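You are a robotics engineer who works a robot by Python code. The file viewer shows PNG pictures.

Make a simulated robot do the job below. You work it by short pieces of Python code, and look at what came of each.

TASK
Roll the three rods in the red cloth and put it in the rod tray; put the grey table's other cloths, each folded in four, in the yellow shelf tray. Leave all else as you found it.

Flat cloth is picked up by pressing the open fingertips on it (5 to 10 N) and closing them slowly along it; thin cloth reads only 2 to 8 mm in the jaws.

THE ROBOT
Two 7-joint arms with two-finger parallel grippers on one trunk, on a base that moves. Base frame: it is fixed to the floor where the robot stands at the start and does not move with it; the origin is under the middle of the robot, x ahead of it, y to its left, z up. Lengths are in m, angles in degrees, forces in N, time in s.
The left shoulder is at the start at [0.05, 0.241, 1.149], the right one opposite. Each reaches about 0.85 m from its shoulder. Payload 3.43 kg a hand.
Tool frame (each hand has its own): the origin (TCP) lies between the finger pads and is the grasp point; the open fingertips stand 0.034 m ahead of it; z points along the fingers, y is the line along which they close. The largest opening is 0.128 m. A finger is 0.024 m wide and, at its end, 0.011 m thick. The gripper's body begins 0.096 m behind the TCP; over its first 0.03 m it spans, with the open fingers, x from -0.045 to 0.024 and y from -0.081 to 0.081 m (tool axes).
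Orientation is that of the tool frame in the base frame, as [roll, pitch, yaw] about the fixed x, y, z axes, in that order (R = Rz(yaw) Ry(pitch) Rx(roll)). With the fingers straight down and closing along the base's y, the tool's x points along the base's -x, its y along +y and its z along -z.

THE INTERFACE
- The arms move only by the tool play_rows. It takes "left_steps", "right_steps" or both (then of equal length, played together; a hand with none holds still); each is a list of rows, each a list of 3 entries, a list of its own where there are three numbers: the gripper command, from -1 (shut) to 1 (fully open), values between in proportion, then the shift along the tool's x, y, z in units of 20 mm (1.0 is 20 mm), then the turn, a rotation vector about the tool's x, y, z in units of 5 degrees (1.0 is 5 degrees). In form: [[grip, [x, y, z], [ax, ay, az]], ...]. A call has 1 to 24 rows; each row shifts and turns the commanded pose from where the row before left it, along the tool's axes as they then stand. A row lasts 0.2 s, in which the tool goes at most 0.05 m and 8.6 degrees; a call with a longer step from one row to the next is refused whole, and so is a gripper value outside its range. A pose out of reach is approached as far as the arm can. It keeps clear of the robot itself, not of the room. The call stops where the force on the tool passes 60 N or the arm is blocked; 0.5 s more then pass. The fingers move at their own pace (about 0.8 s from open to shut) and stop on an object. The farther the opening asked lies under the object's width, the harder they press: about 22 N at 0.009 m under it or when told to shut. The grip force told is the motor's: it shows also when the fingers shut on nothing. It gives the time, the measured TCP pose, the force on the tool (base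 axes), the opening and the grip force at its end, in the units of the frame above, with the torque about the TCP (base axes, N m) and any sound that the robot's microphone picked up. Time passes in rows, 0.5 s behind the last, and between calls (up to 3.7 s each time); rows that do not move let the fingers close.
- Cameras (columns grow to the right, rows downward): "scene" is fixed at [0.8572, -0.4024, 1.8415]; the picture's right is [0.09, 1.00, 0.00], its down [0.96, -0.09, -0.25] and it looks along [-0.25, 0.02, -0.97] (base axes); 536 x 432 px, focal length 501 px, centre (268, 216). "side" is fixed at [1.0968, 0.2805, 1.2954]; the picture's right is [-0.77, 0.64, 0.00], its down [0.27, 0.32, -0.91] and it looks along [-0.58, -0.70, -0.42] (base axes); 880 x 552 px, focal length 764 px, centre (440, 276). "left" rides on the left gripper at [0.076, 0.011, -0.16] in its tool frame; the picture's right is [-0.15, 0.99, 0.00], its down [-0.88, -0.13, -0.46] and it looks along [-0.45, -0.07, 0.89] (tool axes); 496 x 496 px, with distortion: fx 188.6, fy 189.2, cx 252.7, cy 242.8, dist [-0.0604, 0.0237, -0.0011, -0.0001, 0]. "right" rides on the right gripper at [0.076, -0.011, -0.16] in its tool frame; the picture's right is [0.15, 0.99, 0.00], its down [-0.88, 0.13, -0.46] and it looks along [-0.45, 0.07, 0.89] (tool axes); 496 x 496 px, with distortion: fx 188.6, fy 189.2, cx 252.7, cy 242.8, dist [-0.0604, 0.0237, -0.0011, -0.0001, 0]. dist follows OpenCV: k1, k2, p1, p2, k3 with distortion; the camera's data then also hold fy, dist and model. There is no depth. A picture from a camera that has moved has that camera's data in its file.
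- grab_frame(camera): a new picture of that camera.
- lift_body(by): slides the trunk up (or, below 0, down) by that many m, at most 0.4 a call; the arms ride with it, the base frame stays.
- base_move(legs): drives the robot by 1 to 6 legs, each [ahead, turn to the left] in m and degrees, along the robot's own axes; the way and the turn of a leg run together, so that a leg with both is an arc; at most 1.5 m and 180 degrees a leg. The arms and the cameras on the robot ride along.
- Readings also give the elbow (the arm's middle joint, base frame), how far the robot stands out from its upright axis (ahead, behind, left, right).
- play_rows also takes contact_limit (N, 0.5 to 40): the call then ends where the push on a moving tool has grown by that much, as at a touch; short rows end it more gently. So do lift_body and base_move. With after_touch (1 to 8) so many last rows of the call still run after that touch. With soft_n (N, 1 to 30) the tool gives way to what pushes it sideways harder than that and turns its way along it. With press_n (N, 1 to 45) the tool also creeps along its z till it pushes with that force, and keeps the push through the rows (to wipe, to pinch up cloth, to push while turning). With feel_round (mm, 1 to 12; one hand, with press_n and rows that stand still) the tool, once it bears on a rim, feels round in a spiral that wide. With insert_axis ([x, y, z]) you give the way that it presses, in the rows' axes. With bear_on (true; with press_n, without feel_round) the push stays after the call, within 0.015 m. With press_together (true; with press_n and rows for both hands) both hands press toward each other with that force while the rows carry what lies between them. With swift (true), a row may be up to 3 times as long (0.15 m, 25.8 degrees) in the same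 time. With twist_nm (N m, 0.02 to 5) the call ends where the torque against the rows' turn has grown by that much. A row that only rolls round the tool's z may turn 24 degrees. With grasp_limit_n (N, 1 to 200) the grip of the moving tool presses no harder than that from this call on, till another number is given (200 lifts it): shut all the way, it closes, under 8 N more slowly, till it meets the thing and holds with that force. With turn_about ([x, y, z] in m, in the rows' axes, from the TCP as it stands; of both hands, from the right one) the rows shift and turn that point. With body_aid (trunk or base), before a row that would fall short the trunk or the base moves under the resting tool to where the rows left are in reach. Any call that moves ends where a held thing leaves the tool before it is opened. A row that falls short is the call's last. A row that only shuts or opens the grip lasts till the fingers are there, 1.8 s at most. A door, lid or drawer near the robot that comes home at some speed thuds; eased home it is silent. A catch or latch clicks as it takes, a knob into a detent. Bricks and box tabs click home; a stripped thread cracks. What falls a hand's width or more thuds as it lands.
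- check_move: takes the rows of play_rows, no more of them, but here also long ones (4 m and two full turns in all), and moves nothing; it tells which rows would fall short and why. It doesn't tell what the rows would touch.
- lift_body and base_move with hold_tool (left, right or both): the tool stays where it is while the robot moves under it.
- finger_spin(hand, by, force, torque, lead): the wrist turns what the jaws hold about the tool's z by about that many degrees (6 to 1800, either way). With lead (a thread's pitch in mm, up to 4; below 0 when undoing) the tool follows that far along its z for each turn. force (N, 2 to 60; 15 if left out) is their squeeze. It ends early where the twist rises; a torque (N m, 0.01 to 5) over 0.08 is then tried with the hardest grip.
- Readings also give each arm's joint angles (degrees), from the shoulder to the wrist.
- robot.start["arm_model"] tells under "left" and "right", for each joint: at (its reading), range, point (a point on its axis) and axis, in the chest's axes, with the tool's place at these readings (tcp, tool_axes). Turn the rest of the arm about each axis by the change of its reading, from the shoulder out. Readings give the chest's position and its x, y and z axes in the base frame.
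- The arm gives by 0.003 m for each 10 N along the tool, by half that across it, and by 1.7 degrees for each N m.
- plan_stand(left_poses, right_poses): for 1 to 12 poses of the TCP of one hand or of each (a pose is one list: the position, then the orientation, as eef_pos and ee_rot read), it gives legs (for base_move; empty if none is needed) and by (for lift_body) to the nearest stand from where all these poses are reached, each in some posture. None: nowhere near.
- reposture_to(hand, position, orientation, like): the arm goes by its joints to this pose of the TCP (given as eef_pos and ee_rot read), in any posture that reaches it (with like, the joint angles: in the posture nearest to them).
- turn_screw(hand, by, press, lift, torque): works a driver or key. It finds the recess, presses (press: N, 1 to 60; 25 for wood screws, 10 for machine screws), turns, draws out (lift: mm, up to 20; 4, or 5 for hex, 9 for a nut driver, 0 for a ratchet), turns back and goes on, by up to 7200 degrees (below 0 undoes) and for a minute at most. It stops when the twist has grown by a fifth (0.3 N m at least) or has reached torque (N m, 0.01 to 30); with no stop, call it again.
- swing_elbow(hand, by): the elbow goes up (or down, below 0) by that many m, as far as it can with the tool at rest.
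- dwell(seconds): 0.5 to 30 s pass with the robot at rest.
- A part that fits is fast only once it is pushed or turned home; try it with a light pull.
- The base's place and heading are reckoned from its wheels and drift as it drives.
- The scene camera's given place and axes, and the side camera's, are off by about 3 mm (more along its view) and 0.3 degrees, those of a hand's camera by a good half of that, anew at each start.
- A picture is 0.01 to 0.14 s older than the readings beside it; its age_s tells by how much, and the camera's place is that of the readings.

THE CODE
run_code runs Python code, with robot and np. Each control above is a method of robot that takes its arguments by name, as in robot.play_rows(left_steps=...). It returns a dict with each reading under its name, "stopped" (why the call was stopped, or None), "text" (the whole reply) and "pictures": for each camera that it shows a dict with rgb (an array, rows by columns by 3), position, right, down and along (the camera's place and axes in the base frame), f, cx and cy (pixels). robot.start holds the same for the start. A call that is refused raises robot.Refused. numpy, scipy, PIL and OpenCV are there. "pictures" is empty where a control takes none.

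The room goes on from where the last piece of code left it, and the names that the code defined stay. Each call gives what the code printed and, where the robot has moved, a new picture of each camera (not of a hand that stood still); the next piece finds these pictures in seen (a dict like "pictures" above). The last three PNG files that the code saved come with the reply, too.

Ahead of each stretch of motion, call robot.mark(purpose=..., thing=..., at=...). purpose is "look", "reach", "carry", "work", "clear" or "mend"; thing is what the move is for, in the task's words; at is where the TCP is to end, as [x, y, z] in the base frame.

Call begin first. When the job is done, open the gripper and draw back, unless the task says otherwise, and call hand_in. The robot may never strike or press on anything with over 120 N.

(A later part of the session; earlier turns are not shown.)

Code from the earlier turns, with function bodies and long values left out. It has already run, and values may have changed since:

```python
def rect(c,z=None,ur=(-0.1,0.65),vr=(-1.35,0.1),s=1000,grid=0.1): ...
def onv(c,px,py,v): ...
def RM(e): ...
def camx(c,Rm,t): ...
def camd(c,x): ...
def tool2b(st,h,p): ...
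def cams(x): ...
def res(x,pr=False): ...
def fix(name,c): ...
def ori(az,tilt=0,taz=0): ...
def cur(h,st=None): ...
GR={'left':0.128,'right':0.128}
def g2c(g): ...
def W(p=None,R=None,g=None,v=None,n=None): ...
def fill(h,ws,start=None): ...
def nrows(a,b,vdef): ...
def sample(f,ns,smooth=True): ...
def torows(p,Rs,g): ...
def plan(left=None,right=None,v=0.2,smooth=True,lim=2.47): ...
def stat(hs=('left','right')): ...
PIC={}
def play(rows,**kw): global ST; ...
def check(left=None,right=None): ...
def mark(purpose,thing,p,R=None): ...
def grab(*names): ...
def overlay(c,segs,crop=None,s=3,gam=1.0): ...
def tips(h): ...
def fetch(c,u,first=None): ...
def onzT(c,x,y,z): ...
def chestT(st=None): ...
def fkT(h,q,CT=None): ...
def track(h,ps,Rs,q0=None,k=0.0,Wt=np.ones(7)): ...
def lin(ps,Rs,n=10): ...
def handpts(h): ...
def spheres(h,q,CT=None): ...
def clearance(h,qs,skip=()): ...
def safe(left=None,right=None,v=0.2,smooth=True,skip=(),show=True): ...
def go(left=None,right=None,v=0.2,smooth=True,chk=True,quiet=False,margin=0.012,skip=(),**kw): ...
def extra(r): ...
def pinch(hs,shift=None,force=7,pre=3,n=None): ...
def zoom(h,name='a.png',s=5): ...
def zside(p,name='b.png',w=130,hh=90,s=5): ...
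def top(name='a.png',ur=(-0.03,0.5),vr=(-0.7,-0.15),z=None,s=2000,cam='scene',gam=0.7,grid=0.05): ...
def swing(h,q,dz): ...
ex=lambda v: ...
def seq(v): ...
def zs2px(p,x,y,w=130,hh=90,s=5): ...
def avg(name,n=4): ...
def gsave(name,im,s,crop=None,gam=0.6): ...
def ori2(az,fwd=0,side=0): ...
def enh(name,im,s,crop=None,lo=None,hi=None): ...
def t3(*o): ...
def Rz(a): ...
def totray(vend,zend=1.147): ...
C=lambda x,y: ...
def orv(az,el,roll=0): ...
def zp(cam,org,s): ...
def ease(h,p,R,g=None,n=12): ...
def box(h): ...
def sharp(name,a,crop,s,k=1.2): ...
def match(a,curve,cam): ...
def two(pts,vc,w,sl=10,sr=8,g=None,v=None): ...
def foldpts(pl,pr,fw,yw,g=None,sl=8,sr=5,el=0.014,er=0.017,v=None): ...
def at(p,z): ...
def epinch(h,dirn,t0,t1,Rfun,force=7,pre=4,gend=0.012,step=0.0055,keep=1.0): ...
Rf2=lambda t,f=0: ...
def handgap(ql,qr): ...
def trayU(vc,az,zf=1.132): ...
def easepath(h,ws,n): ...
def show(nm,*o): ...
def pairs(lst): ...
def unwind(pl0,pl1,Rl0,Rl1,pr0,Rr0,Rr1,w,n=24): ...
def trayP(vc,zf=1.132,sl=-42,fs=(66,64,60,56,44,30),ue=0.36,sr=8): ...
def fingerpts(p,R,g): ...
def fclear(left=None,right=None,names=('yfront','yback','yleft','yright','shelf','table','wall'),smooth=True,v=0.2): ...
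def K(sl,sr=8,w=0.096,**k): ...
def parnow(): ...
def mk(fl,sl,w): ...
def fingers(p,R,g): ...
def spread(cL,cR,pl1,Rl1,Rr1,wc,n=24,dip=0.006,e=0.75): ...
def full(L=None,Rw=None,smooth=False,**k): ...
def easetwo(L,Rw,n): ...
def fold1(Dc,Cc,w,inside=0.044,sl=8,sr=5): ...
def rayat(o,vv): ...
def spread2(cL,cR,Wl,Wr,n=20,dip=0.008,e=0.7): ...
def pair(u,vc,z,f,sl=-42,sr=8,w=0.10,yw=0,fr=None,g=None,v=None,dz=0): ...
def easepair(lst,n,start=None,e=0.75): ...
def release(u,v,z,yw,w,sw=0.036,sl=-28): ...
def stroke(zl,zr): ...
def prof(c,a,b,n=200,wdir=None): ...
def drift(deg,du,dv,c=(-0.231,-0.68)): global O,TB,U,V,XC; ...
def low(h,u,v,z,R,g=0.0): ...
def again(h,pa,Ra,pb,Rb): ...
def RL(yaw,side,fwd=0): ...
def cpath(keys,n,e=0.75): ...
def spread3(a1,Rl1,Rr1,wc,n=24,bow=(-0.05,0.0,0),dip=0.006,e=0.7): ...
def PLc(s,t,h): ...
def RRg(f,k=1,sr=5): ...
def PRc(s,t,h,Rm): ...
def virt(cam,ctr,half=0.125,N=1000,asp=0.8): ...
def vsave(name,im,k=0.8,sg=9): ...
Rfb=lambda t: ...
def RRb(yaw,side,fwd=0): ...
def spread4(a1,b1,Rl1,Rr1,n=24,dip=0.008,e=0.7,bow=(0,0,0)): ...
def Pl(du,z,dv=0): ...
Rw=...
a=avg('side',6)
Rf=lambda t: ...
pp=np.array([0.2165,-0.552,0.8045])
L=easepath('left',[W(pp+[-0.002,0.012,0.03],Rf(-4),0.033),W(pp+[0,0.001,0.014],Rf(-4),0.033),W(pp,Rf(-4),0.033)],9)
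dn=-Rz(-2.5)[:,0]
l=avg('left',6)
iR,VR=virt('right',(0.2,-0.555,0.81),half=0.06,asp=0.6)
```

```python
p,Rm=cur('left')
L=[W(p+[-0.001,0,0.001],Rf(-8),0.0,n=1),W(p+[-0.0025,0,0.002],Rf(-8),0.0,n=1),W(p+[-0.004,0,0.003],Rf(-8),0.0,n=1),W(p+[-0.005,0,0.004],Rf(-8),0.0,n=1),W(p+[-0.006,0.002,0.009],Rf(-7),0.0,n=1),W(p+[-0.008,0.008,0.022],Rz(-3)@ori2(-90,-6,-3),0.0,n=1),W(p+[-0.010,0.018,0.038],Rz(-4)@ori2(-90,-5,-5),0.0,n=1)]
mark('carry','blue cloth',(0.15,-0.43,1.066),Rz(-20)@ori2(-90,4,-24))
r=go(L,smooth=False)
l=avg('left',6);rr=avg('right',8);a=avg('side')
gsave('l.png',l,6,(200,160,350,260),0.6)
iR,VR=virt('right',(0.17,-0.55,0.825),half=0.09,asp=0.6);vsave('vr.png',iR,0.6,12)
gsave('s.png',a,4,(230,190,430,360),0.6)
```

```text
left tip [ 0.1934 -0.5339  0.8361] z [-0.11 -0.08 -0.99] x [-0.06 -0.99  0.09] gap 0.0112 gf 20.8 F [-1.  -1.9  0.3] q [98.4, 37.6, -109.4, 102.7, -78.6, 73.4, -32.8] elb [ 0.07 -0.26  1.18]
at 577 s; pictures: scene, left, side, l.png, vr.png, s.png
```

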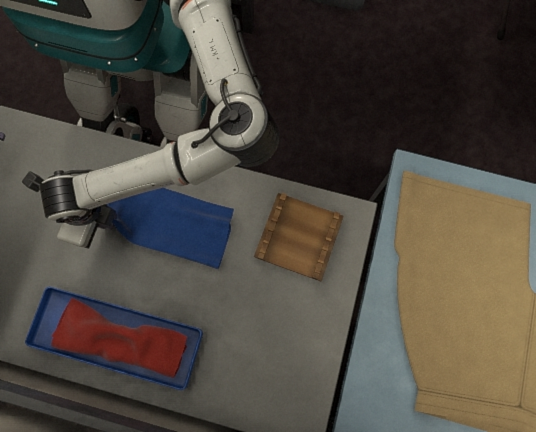

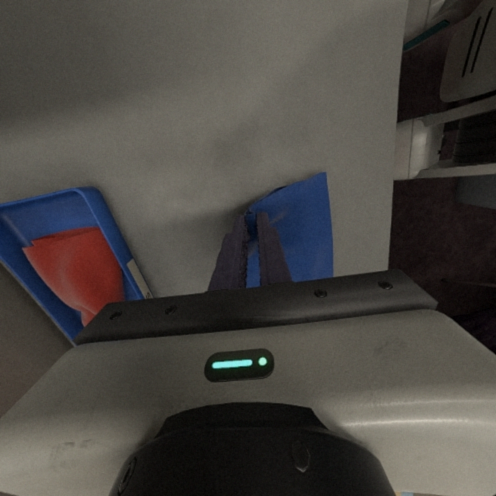

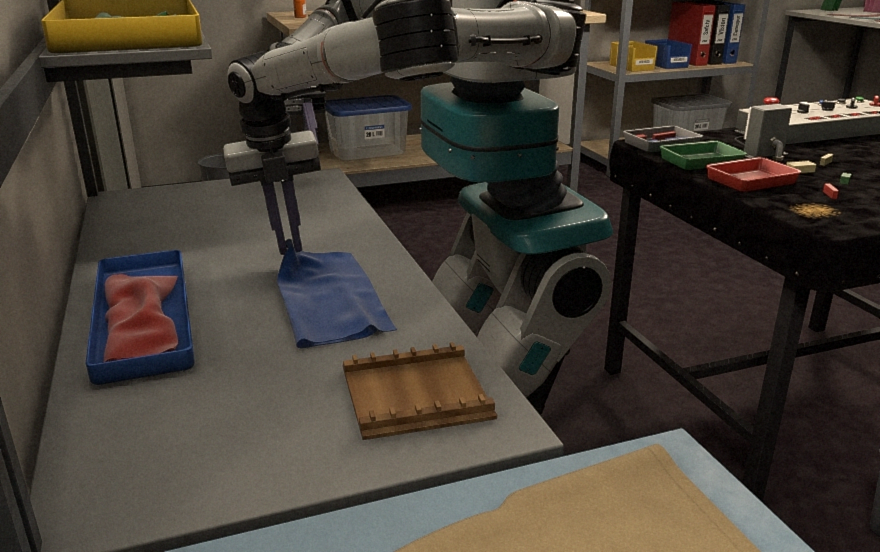

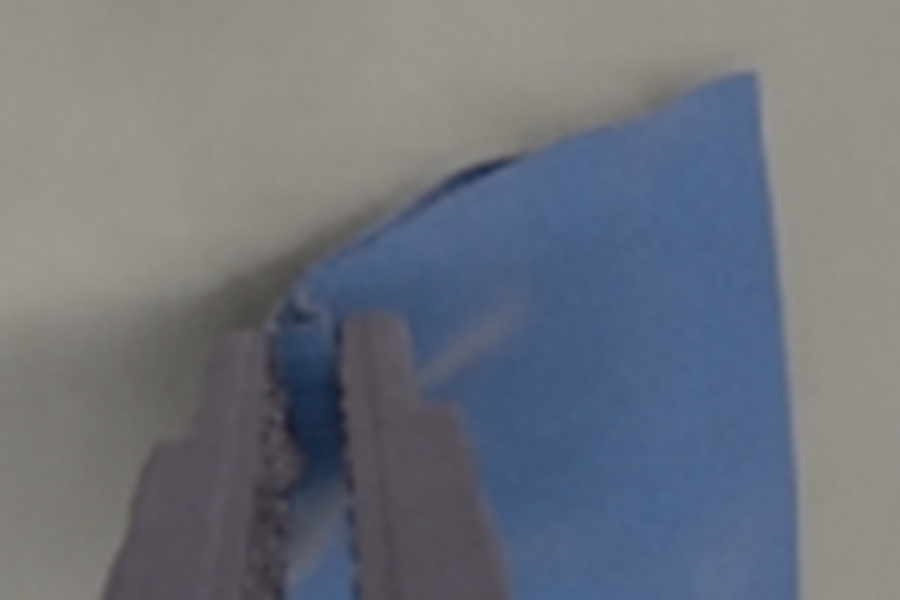

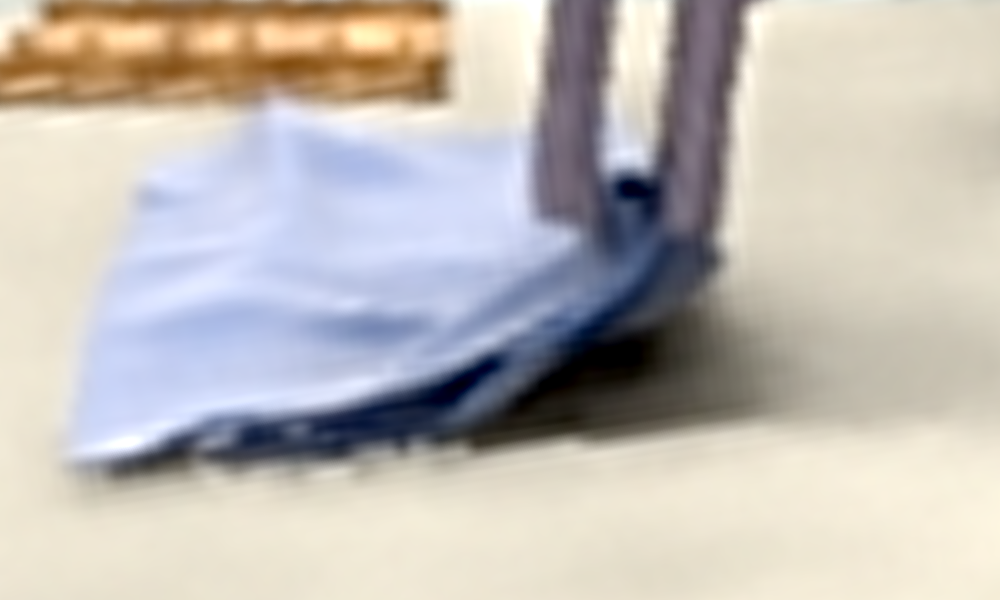

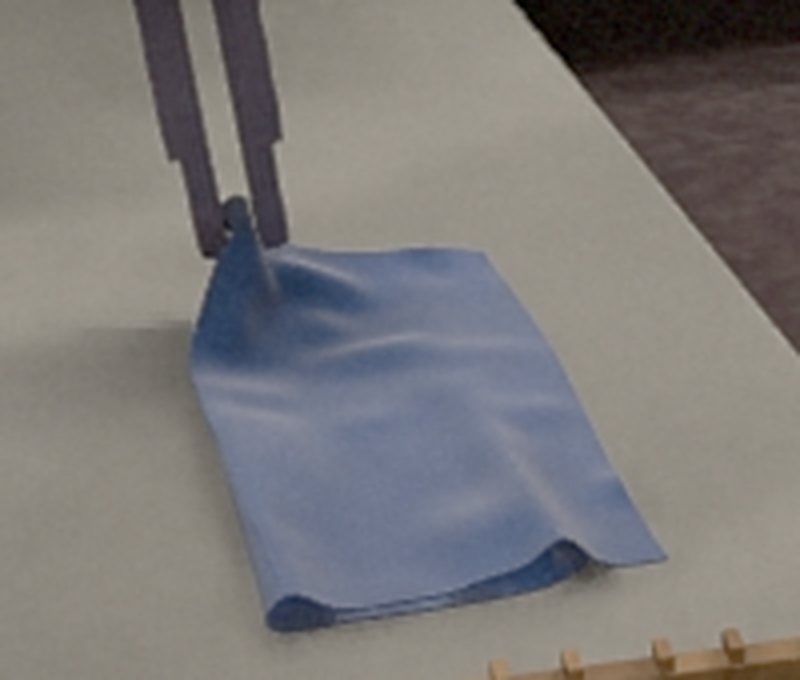

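```python
Rh=Rz(-14)@ori2(-90,4,-24)
L=easepath('left',[W((0.18,-0.485,0.90),Rz(-6)@ori2(-90,-2,-12)),W((0.165,-0.44,0.99),Rz(-10)@ori2(-90,2,-20)),W((0.16,-0.425,1.072),Rh)],16)
full(L)
r=go(L,smooth=False)
l=avg('left',4);a=avg('side');rr=avg('right');sc=avg('scene')
gsave('h.png',np.hstack([l,rr]),1.5,None,0.6)
gsave('s.png',a,3,(220,60,460,350),0.6)
gsave('sc.png',sc,5,(60,130,260,280),0.6)
```

```text
left 16 rows; end q [114.  68. -89. 104. -55.  97. -62.] elbow [-0.06 -0.16  1.21] {}
16 rows: every row is in reach
left tip [ 0.1606 -0.4258  1.0722] z [-0.04 -0.4  -0.91] x [-0.25 -0.88  0.4 ] gap 0.0112 gf 21.3 F [-1.   1.  -0.6] q [118.6, 67.7, -93.7, 103.7, -53.6, 95.4, -62.2] elb [-0.06 -0.16  1.22]
at 582 s; pictures: scene, left, side, h.png, s.png, sc.png
```

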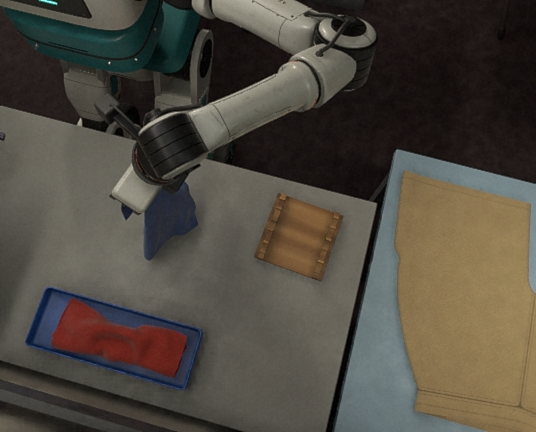

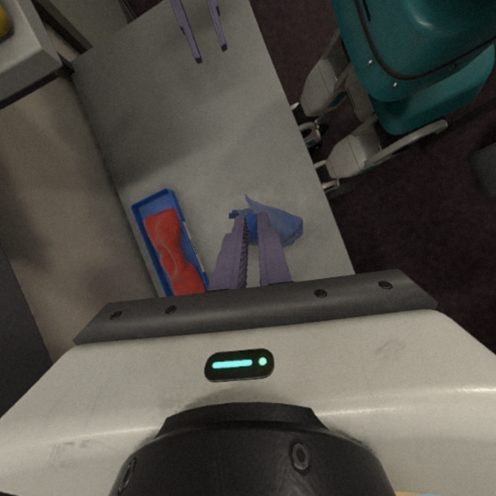

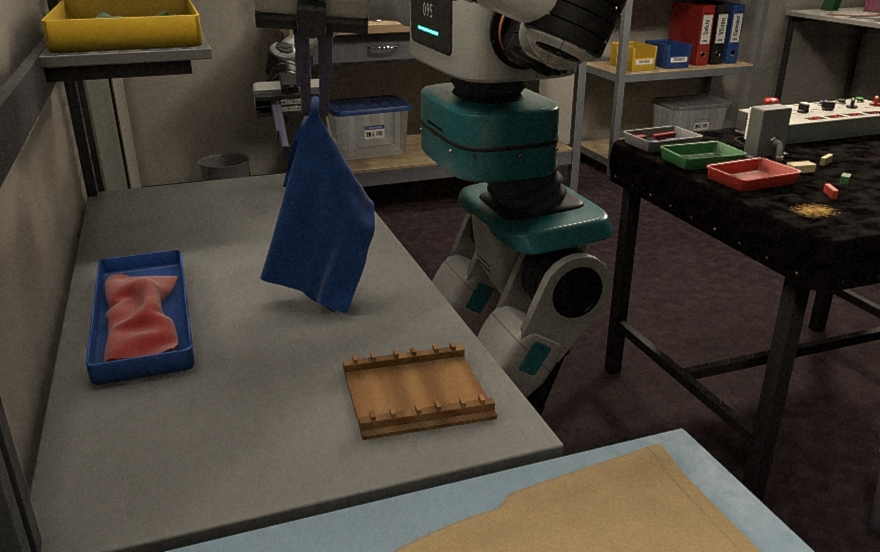

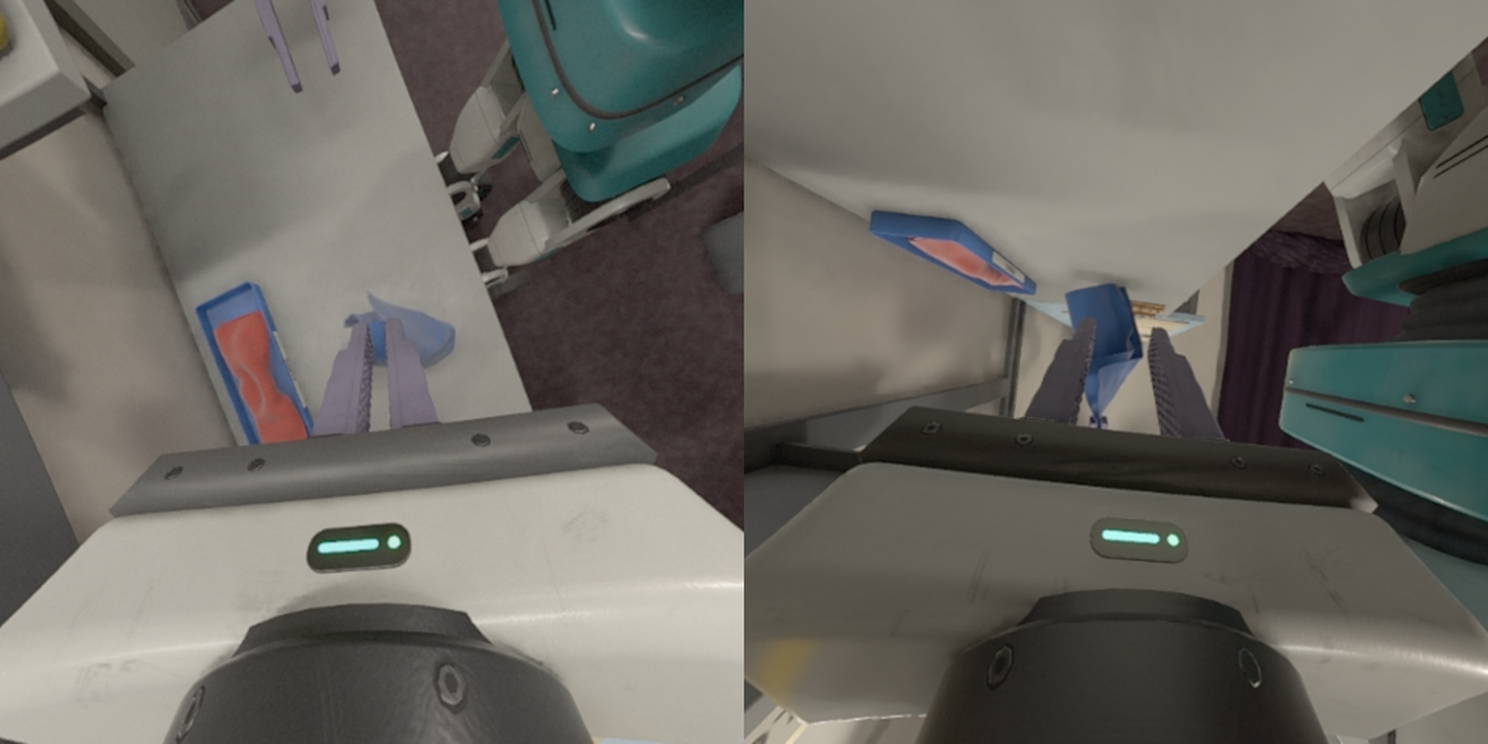

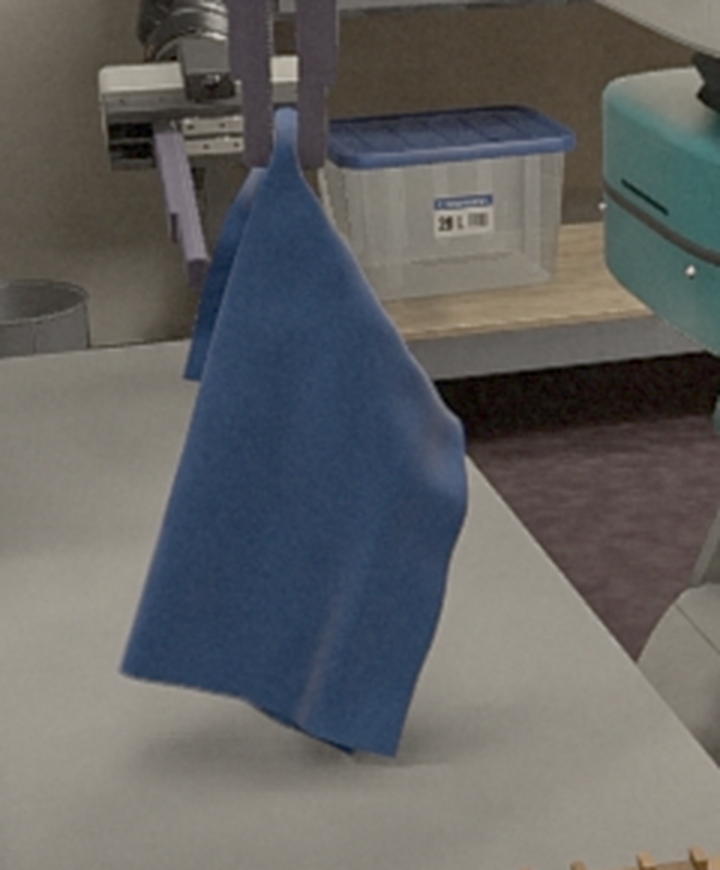

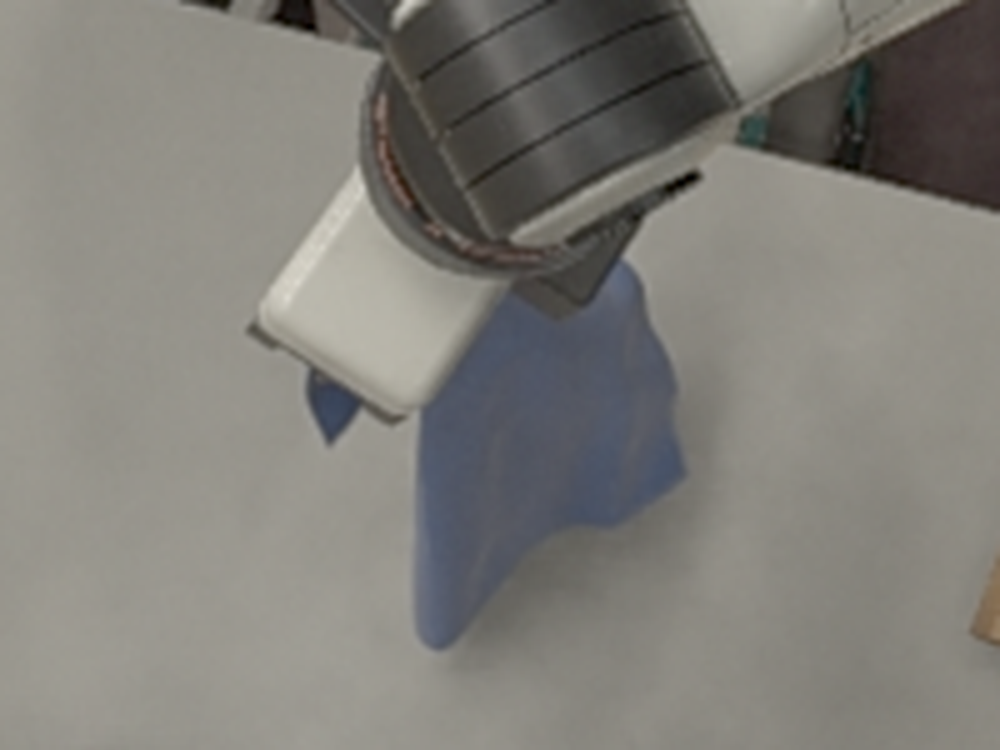

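```python
l=avg('left',8);rr=avg('right',8);a=avg('side',4);sc=avg('scene',4)
gsave('l.png',l,10,(218,180,318,260),0.6)
gsave('r.png',rr,9,(200,180,280,295),0.6)
gsave('s.png',a,8,(265,90,345,200),0.6)
```

```text
at 583 s; pictures: l.png, r.png, s.png
```

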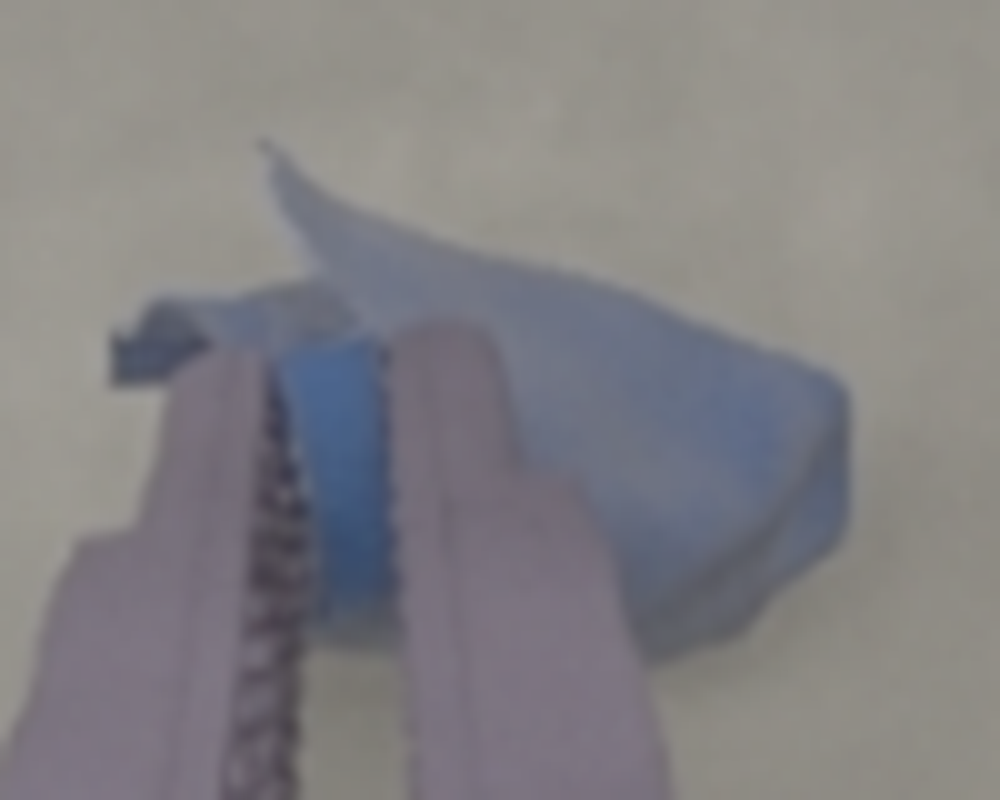

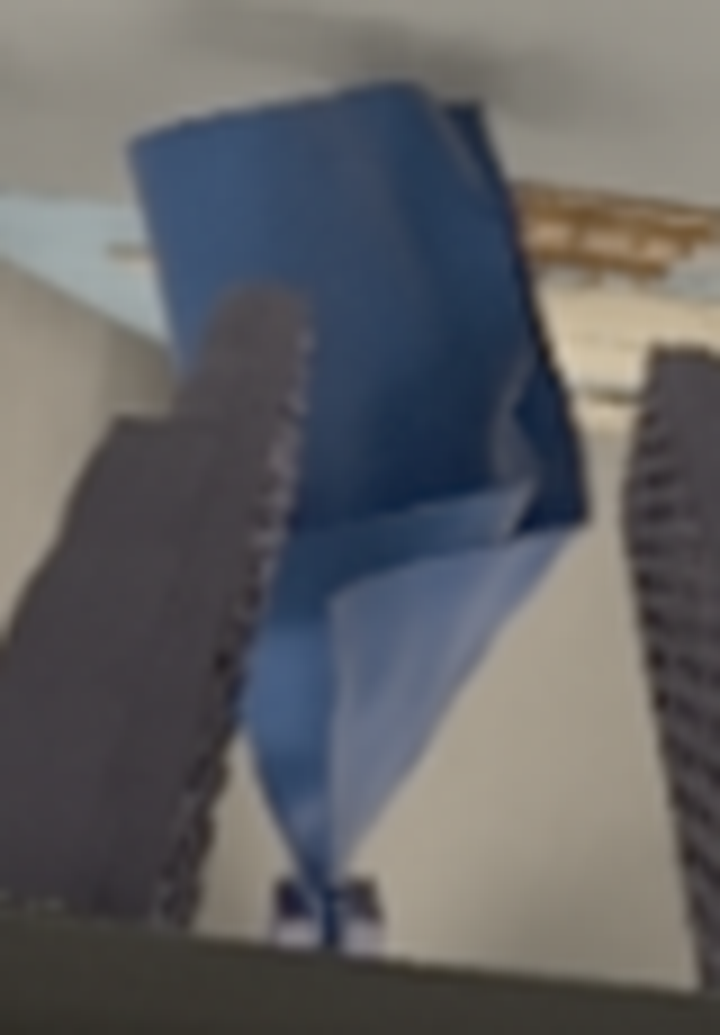

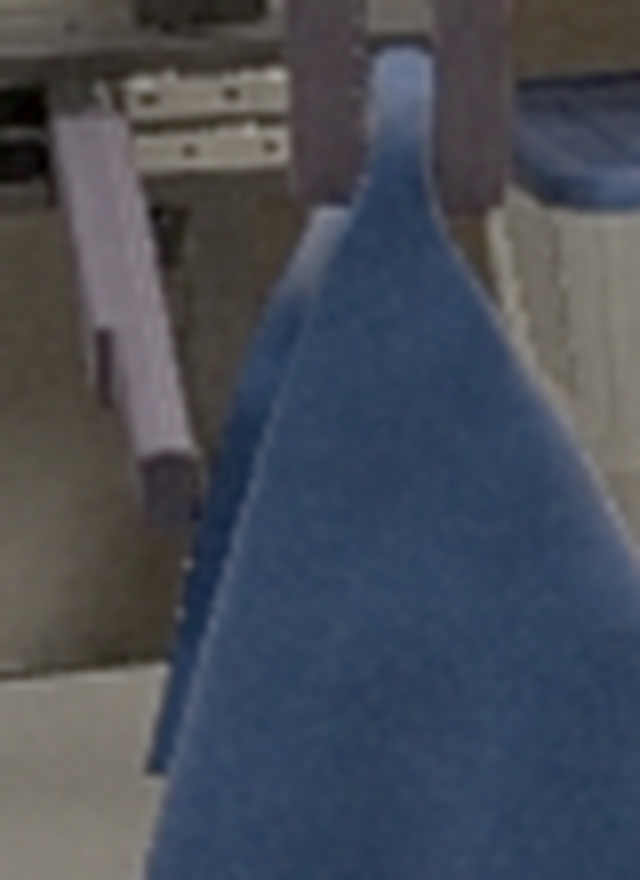

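```python
Lf=zp('left',(218,180),10);Rc=zp('right',(200,180),9);Sd=zp('side',(265,90),8);Sc=zp('scene',(60,130),5)
print('outer corner',t3(Lf(260,138),Rc(333,600)))
print('inner corner',t3(Sd(147,772),Sc(330,446)),t3(Sd(147,772),Lf(110,385)),t3(Sd(147,772),Lf(110,335)))
lo=[(260,138),(330,195),(450,250),(600,285),(760,350),(840,385)]
for q in [(390,572),(450,555),(520,535),(585,522)]: print('outer lower',match(Rc(*q),lo,Lf))
up=[(260,138),(275,205),(320,270),(365,325)]
for q in [(332,680),(333,760),(335,850)]: print('outer upper',match(Rc(*q),up,Lf))
li=[(110,385),(110,335),(150,302),(230,298),(320,275),(450,290),(600,330),(760,400)]
for q in [(300,535),(400,505),(530,478)]: print('inner lower',match(Rc(*q),li,Lf))
for q in [(245,735),(270,820)]: print('inner upper',match(Rc(*q),[(147,772),(185,570),(240,380),(310,215)],Sd))
print('spine foot',t3(Rc(130,148),zp('side',(220,60),3)(122,670)),'foot',t3(Rc(480,105),zp('side',(220,60),3)(397,755)))
print(cur('left')[0])
```

```text
outer corner (array([ 0.1662, -0.4824,  0.9721]), np.float64(0.0004))
inner corner (array([ 0.2065, -0.4561,  0.9615]), np.float64(0.001)) (array([ 0.2067, -0.4572,  0.9608]), np.float64(0.0008)) (array([ 0.2049, -0.4656,  0.9579]), np.float64(0.0015))
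outer lower (array([ 0.1525, -0.4641,  0.9629]), np.float64(0.0001), array([385., 220.]))
outer lower (array([ 0.1354, -0.4497,  0.956 ]), np.float64(0.0004), array([518., 266.]))
outer lower (array([ 0.1154, -0.4351,  0.9473]), np.float64(0.0002), array([658., 309.]))
outer lower (array([ 0.0943, -0.4146,  0.9406]), np.float64(0.0002), array([818., 375.]))
outer upper (array([ 0.165 , -0.4666,  0.9963]), np.float64(0.0), array([275., 205.]))
outer upper (array([ 0.1616, -0.4693,  1.0191]), np.float64(0.0), array([263., 150.]))
outer upper (array([ 0.1587, -0.4515,  1.0489]), np.float64(0.0), array([295., 235.]))
inner lower (array([ 0.1804, -0.4632,  0.9557]), np.float64(0.0003), array([238., 296.]))
inner lower (array([ 0.1527, -0.455 ,  0.9431]), np.float64(0.0002), array([415., 286.]))
inner lower (array([ 0.1139, -0.4247,  0.9292]), np.float64(0.0003), array([687., 368.]))
inner upper (array([ 0.1899, -0.4565,  1.0171]), np.float64(0.0004), array([220., 449.]))
inner upper (array([ 0.179 , -0.4581,  1.0409]), np.float64(0.0004), array([272., 305.]))
spine foot (array([ 0.2564, -0.4112,  0.8401]), np.float64(0.0)) foot (array([ 0.1439, -0.3598,  0.8003]), np.float64(0.0034))
[ 0.1606 -0.4258  1.0722]
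at 583 s; pictures: none, as the robot has not moved
```

```python
Rh=Rz(-10)@ori2(-90,0,-60)
L=easepath('left',[W((0.16,-0.425,1.105),Rz(-12)@ori2(-90,2,-48)),W((0.16,-0.43,1.10),Rh)],12)
full(L)
mark('work','blue cloth',L[-1]['p'],Rh)
r=go(L,smooth=False)
r=robot.dwell(seconds=1.0);ST=r;extra(r)
l=avg('left',4);a=avg('side');rr=avg('right');sc=avg('scene')
gsave('h.png',np.hstack([l[100:330,150:380],rr[100:330,130:360]]),3.3,None,0.6)
gsave('s.png',a,3,(220,60,460,350),0.6)
gsave('sc.png',sc,5,(40,130,240,280),0.6)
```

```text
left 12 rows; end q [101.  75. -89.  91. -27.  92. -77.] elbow [-0.09 -0.14  1.17] {}
12 rows: every row is in reach
left tip [ 0.1605 -0.429   1.0994] z [-0.15 -0.85 -0.5 ] x [-0.09 -0.49  0.87] gap 0.0112 gf 21.0 F [ 1.8 -1.   1.8] q [104.0, 75.5, -92.2, 90.4, -26.5, 91.4, -78.0] elb [-0.09 -0.14  1.17]
at 588 s; pictures: scene, left, side, h.png, s.png, sc.png
```

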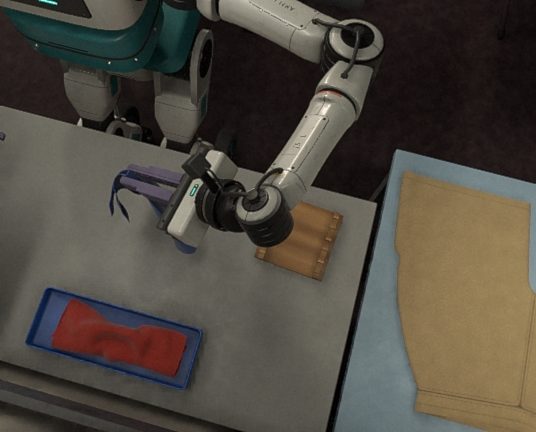

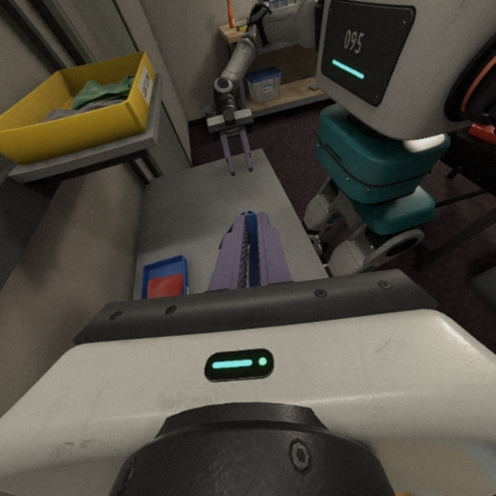

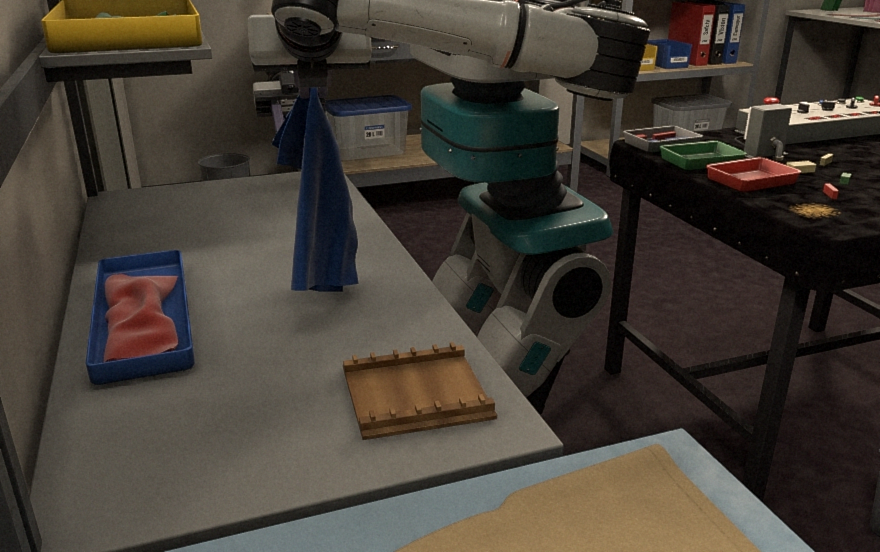

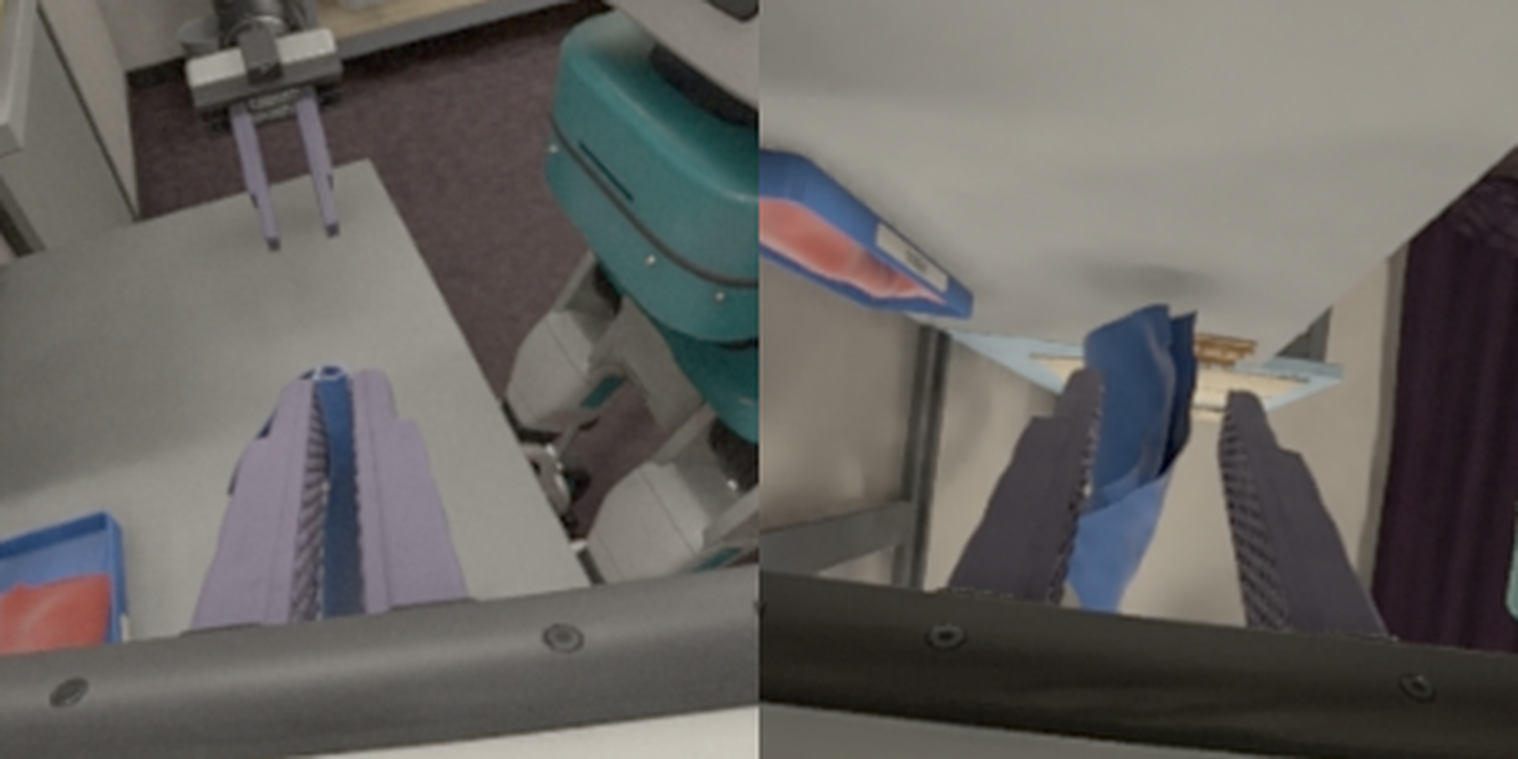

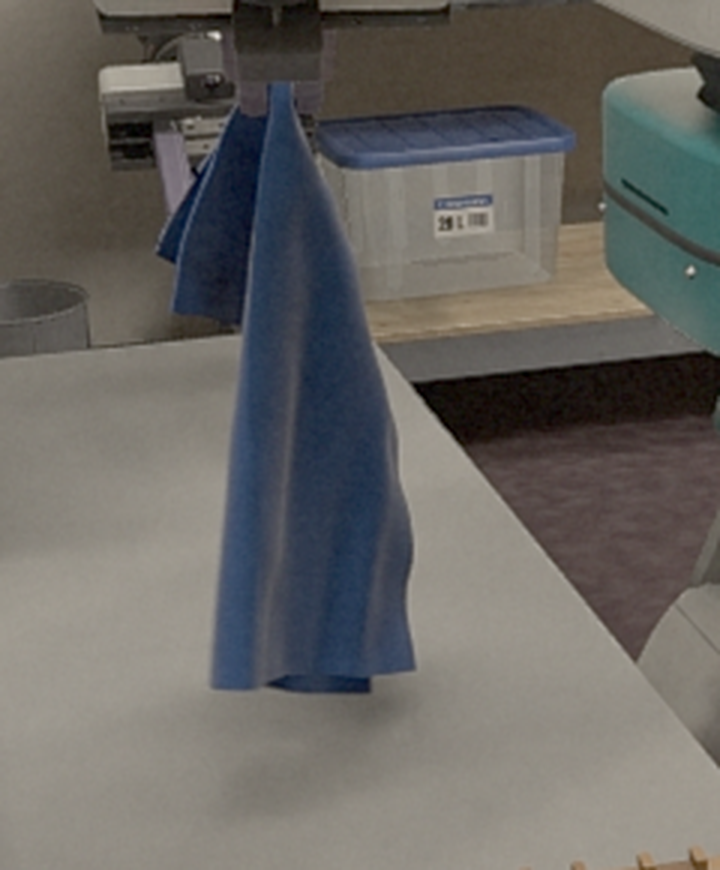

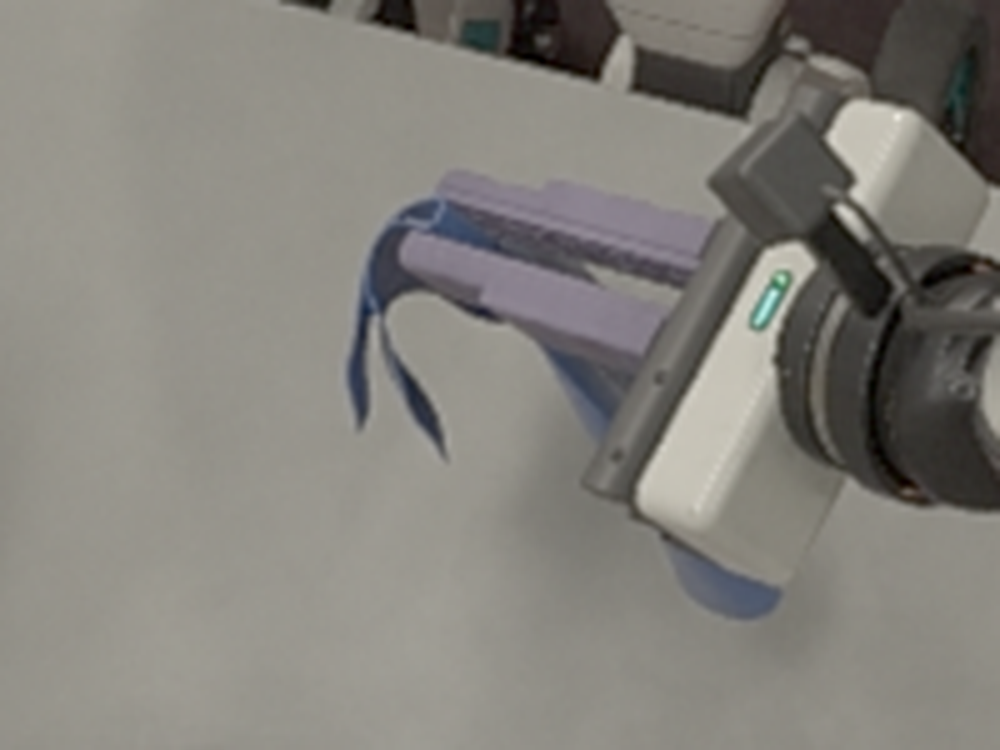

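```python
Sd=zp('side',(220,60),3);Sc=zp('scene',(40,130),5)
Co,e=t3(Sd(155,253),Sc(358,433));print('outer',Co,e)
Ci,e=t3(Sd(173,313),Sc(448,463));print('inner',Ci,e)
print('inner lower',match(Sd(210,319),[(448,463),(410,410),(385,360),(380,310)],Sc),match(Sd(242,324),[(448,463),(410,410),(385,360),(380,310),(420,290)],Sc))
print('outer lower',match(Sd(176,264),[(358,433),(350,380),(355,320),(370,260)],Sc))
print('outer upper',match(Sd(198,178),[(358,433),(365,380),(365,300),(375,250),(400,215)],Sc))
pl,Rl=cur('left')
for u in (0.08,0.14):
  for yaw,side in [(-60,-45),(-80,-45),(-80,-55),(-95,-45),(-95,-55)]:
    Rt=Rz(yaw)@ori2(-90,0,side);L=ease('left',(u,-0.43,1.09),Rt,n=8)
    qs=track('left',[w['p'] for w in L],[w['R'] for w in L],k=0.006)
    rows={'left':torows(*sample(fill('left',L),np.ones(len(L),int),False))}
    print(u,yaw,side,qs[-1].round(0),robot.check_move(left_steps=rows['left'])['text'][:150])
```

```text
outer [ 0.2175 -0.4605  1.021 ] 0.0001
inner [ 0.2155 -0.4347  0.9998] 0.0004
inner lower (array([ 0.1952, -0.4622,  0.9874]), np.float64(0.0), array([403., 396.])) (array([ 0.178 , -0.4784,  0.9787]), np.float64(0.0002), array([384., 346.]))
outer lower (array([ 0.2081, -0.4675,  1.0132]), np.float64(0.0003), array([354., 409.]))
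outer upper (array([ 0.196 , -0.455 ,  1.0547]), np.float64(0.0001), array([365., 351.]))
0.08 -60 -45 [108.  57. -92.  90. -34. 115. -99.] every row is in reach
0.08 -80 -45 [ 119.   46. -109.   87.  -32.  115. -120.] every row is in reach
0.08 -80 -55 [ 118.   41. -118.   80.  -26.  115. -125.] left hand would fall short: row 6, 7, 8 (row 6: joint 3, 6 at its end (1 is at the shoulder); short by 0.004 m and 6.0 degrees; the last pose is in re
0.08 -95 -45 [ 127.   37. -121.   87.  -32.  115. -137.] every row is in reach
0.08 -95 -55 [ 126.   29. -132.   80.  -25.  115. -145.] left hand would fall short: row 5, 6, 7, 8 (row 5: joint 3, 6 at its end (1 is at the shoulder); short by 0.009 m and 12.0 degrees; the last pose is i
0.14 -60 -45 [ 112.   47. -102.   73.  -34.  115. -110.] every row is in reach
0.14 -80 -45 [ 122.   33. -124.   67.  -30.  115. -136.] left hand would fall short: row 6, 7, 8 (row 6: joint 3, 6 at its end (1 is at the shoulder); short by 0.002 m and 6.0 degrees; the last pose is in re
0.14 -80 -55 [ 119.   26. -134.   56.  -22.  115. -143.] left hand would fall short: row 5, 6, 7, 8 (row 5: joint 3, 6 at its end (1 is at the shoulder); short by 0.004 m and 9.0 degrees; no clear posture re
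0.14 -95 -45 [ 127.   23. -135.   67.  -30.  115. -154.] left hand would fall short: row 5, 6, 7, 8 (row 5: joint 3, 6 at its end (1 is at the shoulder); short by 0.005 m and 11.0 degrees; the last pose is i
0.14 -95 -55 [ 124.   14. -147.   56.  -21.  115. -164.] left hand would fall short: row 4, 5, 6, 7, 8 (row 4: joint 6 at its end (1 is at the shoulder); short by 0.002 m and 4.0 degrees; no clear posture re
at 588 s; pictures: scene, side
```

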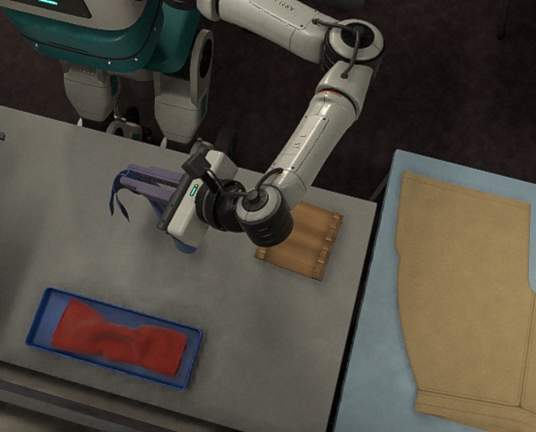

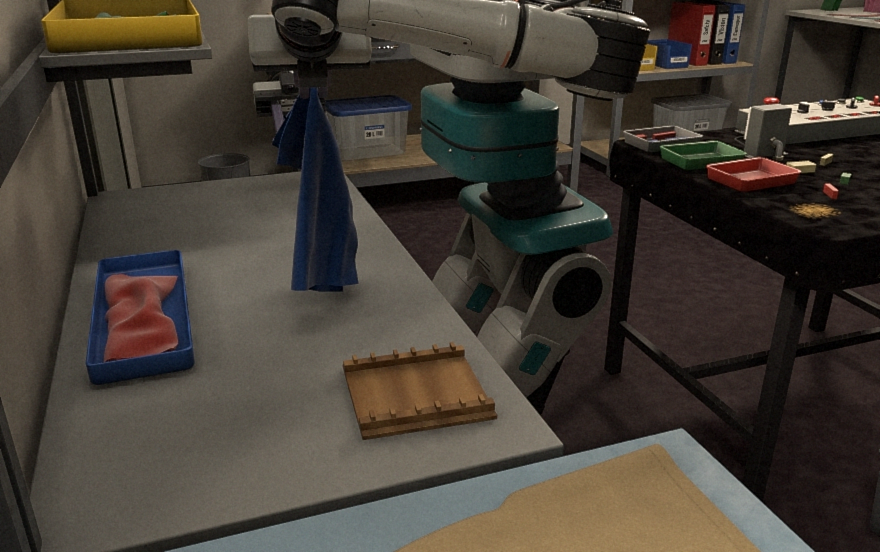

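```python
Rh=Rz(-90)@ori2(-90,0,-45)
L=easepath('left',[W((0.115,-0.425,1.115),Rz(-52)@ori2(-90,0,-49)),W((0.085,-0.42,1.10),Rz(-84)@ori2(-90,0,-45)),W((0.082,-0.42,1.083),Rh)],20)
Rw=[W(n=1)]*4+ease('right',(0.105,-0.60,1.015),orv(108,-25,180),0.056,n=16)
full(L,Rw)
```

```text
left 20 rows; end q [ 132.   36. -133.   87.  -29.  115. -141.] elbow [ 0.02 -0.27  1.32] {}
right 20 rows; end q [ 83.  42. -86. 113. 136. -45. -59.] elbow [ 0.06 -1.11  1.12] {'shelf': (0.038, 18, 'hand'), 'yfront': (0.048, 19, 'hand')}
20 rows: every row is in reach
handgap 0.182
at 588 s; pictures: scene, side
```

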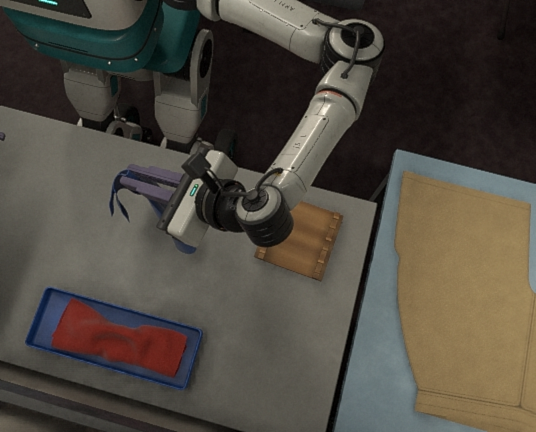

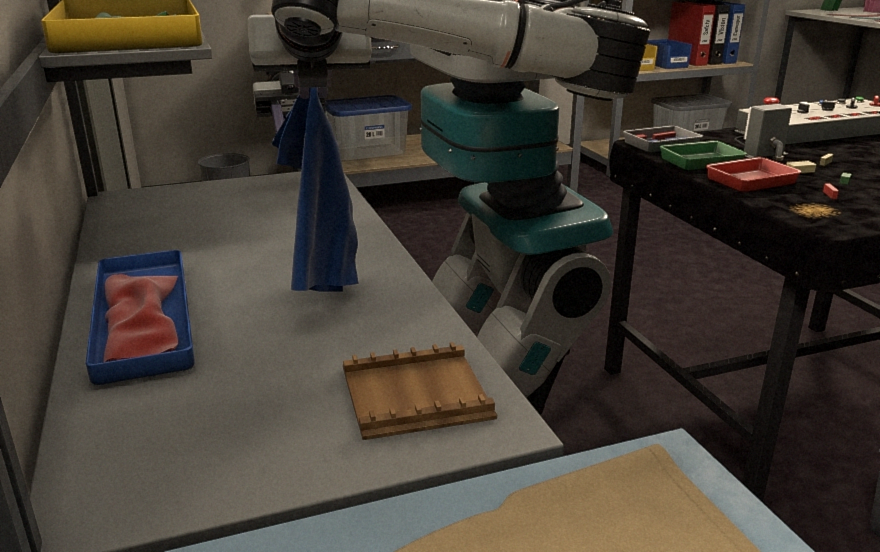

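```python
Rw=[W(n=1)]*4+ease('right',(0.098,-0.60,1.01),orv(103,-25,180),0.056,n=16)
mark('work','blue cloth',L[-1]['p'],Rh)
r=go(L,Rw,smooth=False)
r=robot.dwell(seconds=1.0);ST=r;extra(r)
l=avg('left',4);a=avg('side');rr=avg('right');sc=avg('scene')
gsave('h.png',np.hstack([l[100:330,130:360],rr[100:330,130:360]]),3.3,None,0.6)
gsave('s.png',a,3,(270,60,470,350),0.6)
gsave('sc.png',sc,6,(70,100,230,240),0.6)
```

```text
left tip [ 0.082  -0.4199  1.0835] z [-0.71 -0.01 -0.7 ] x [-0.7   0.    0.71] gap 0.0109 gf 21.8 F [-0.4  0.7  1. ] q [135.4, 33.9, -138.1, 86.5, -26.6, 115.3, -145.0] elb [ 0.02 -0.27  1.33]
right tip [ 0.0978 -0.5995  1.0096] z [-0.21  0.88 -0.42] x [ 0.1  -0.41 -0.91] gap 0.0557 gf 0.0 F [-1.3  0.9 -1.4] q [92.9, 44.1, -98.4, 119.0, 141.2, -32.7, -60.4] elb [ 0.06 -1.12  1.16]
at 594 s; pictures: scene, right, left, side, h.png, s.png, sc.png
```

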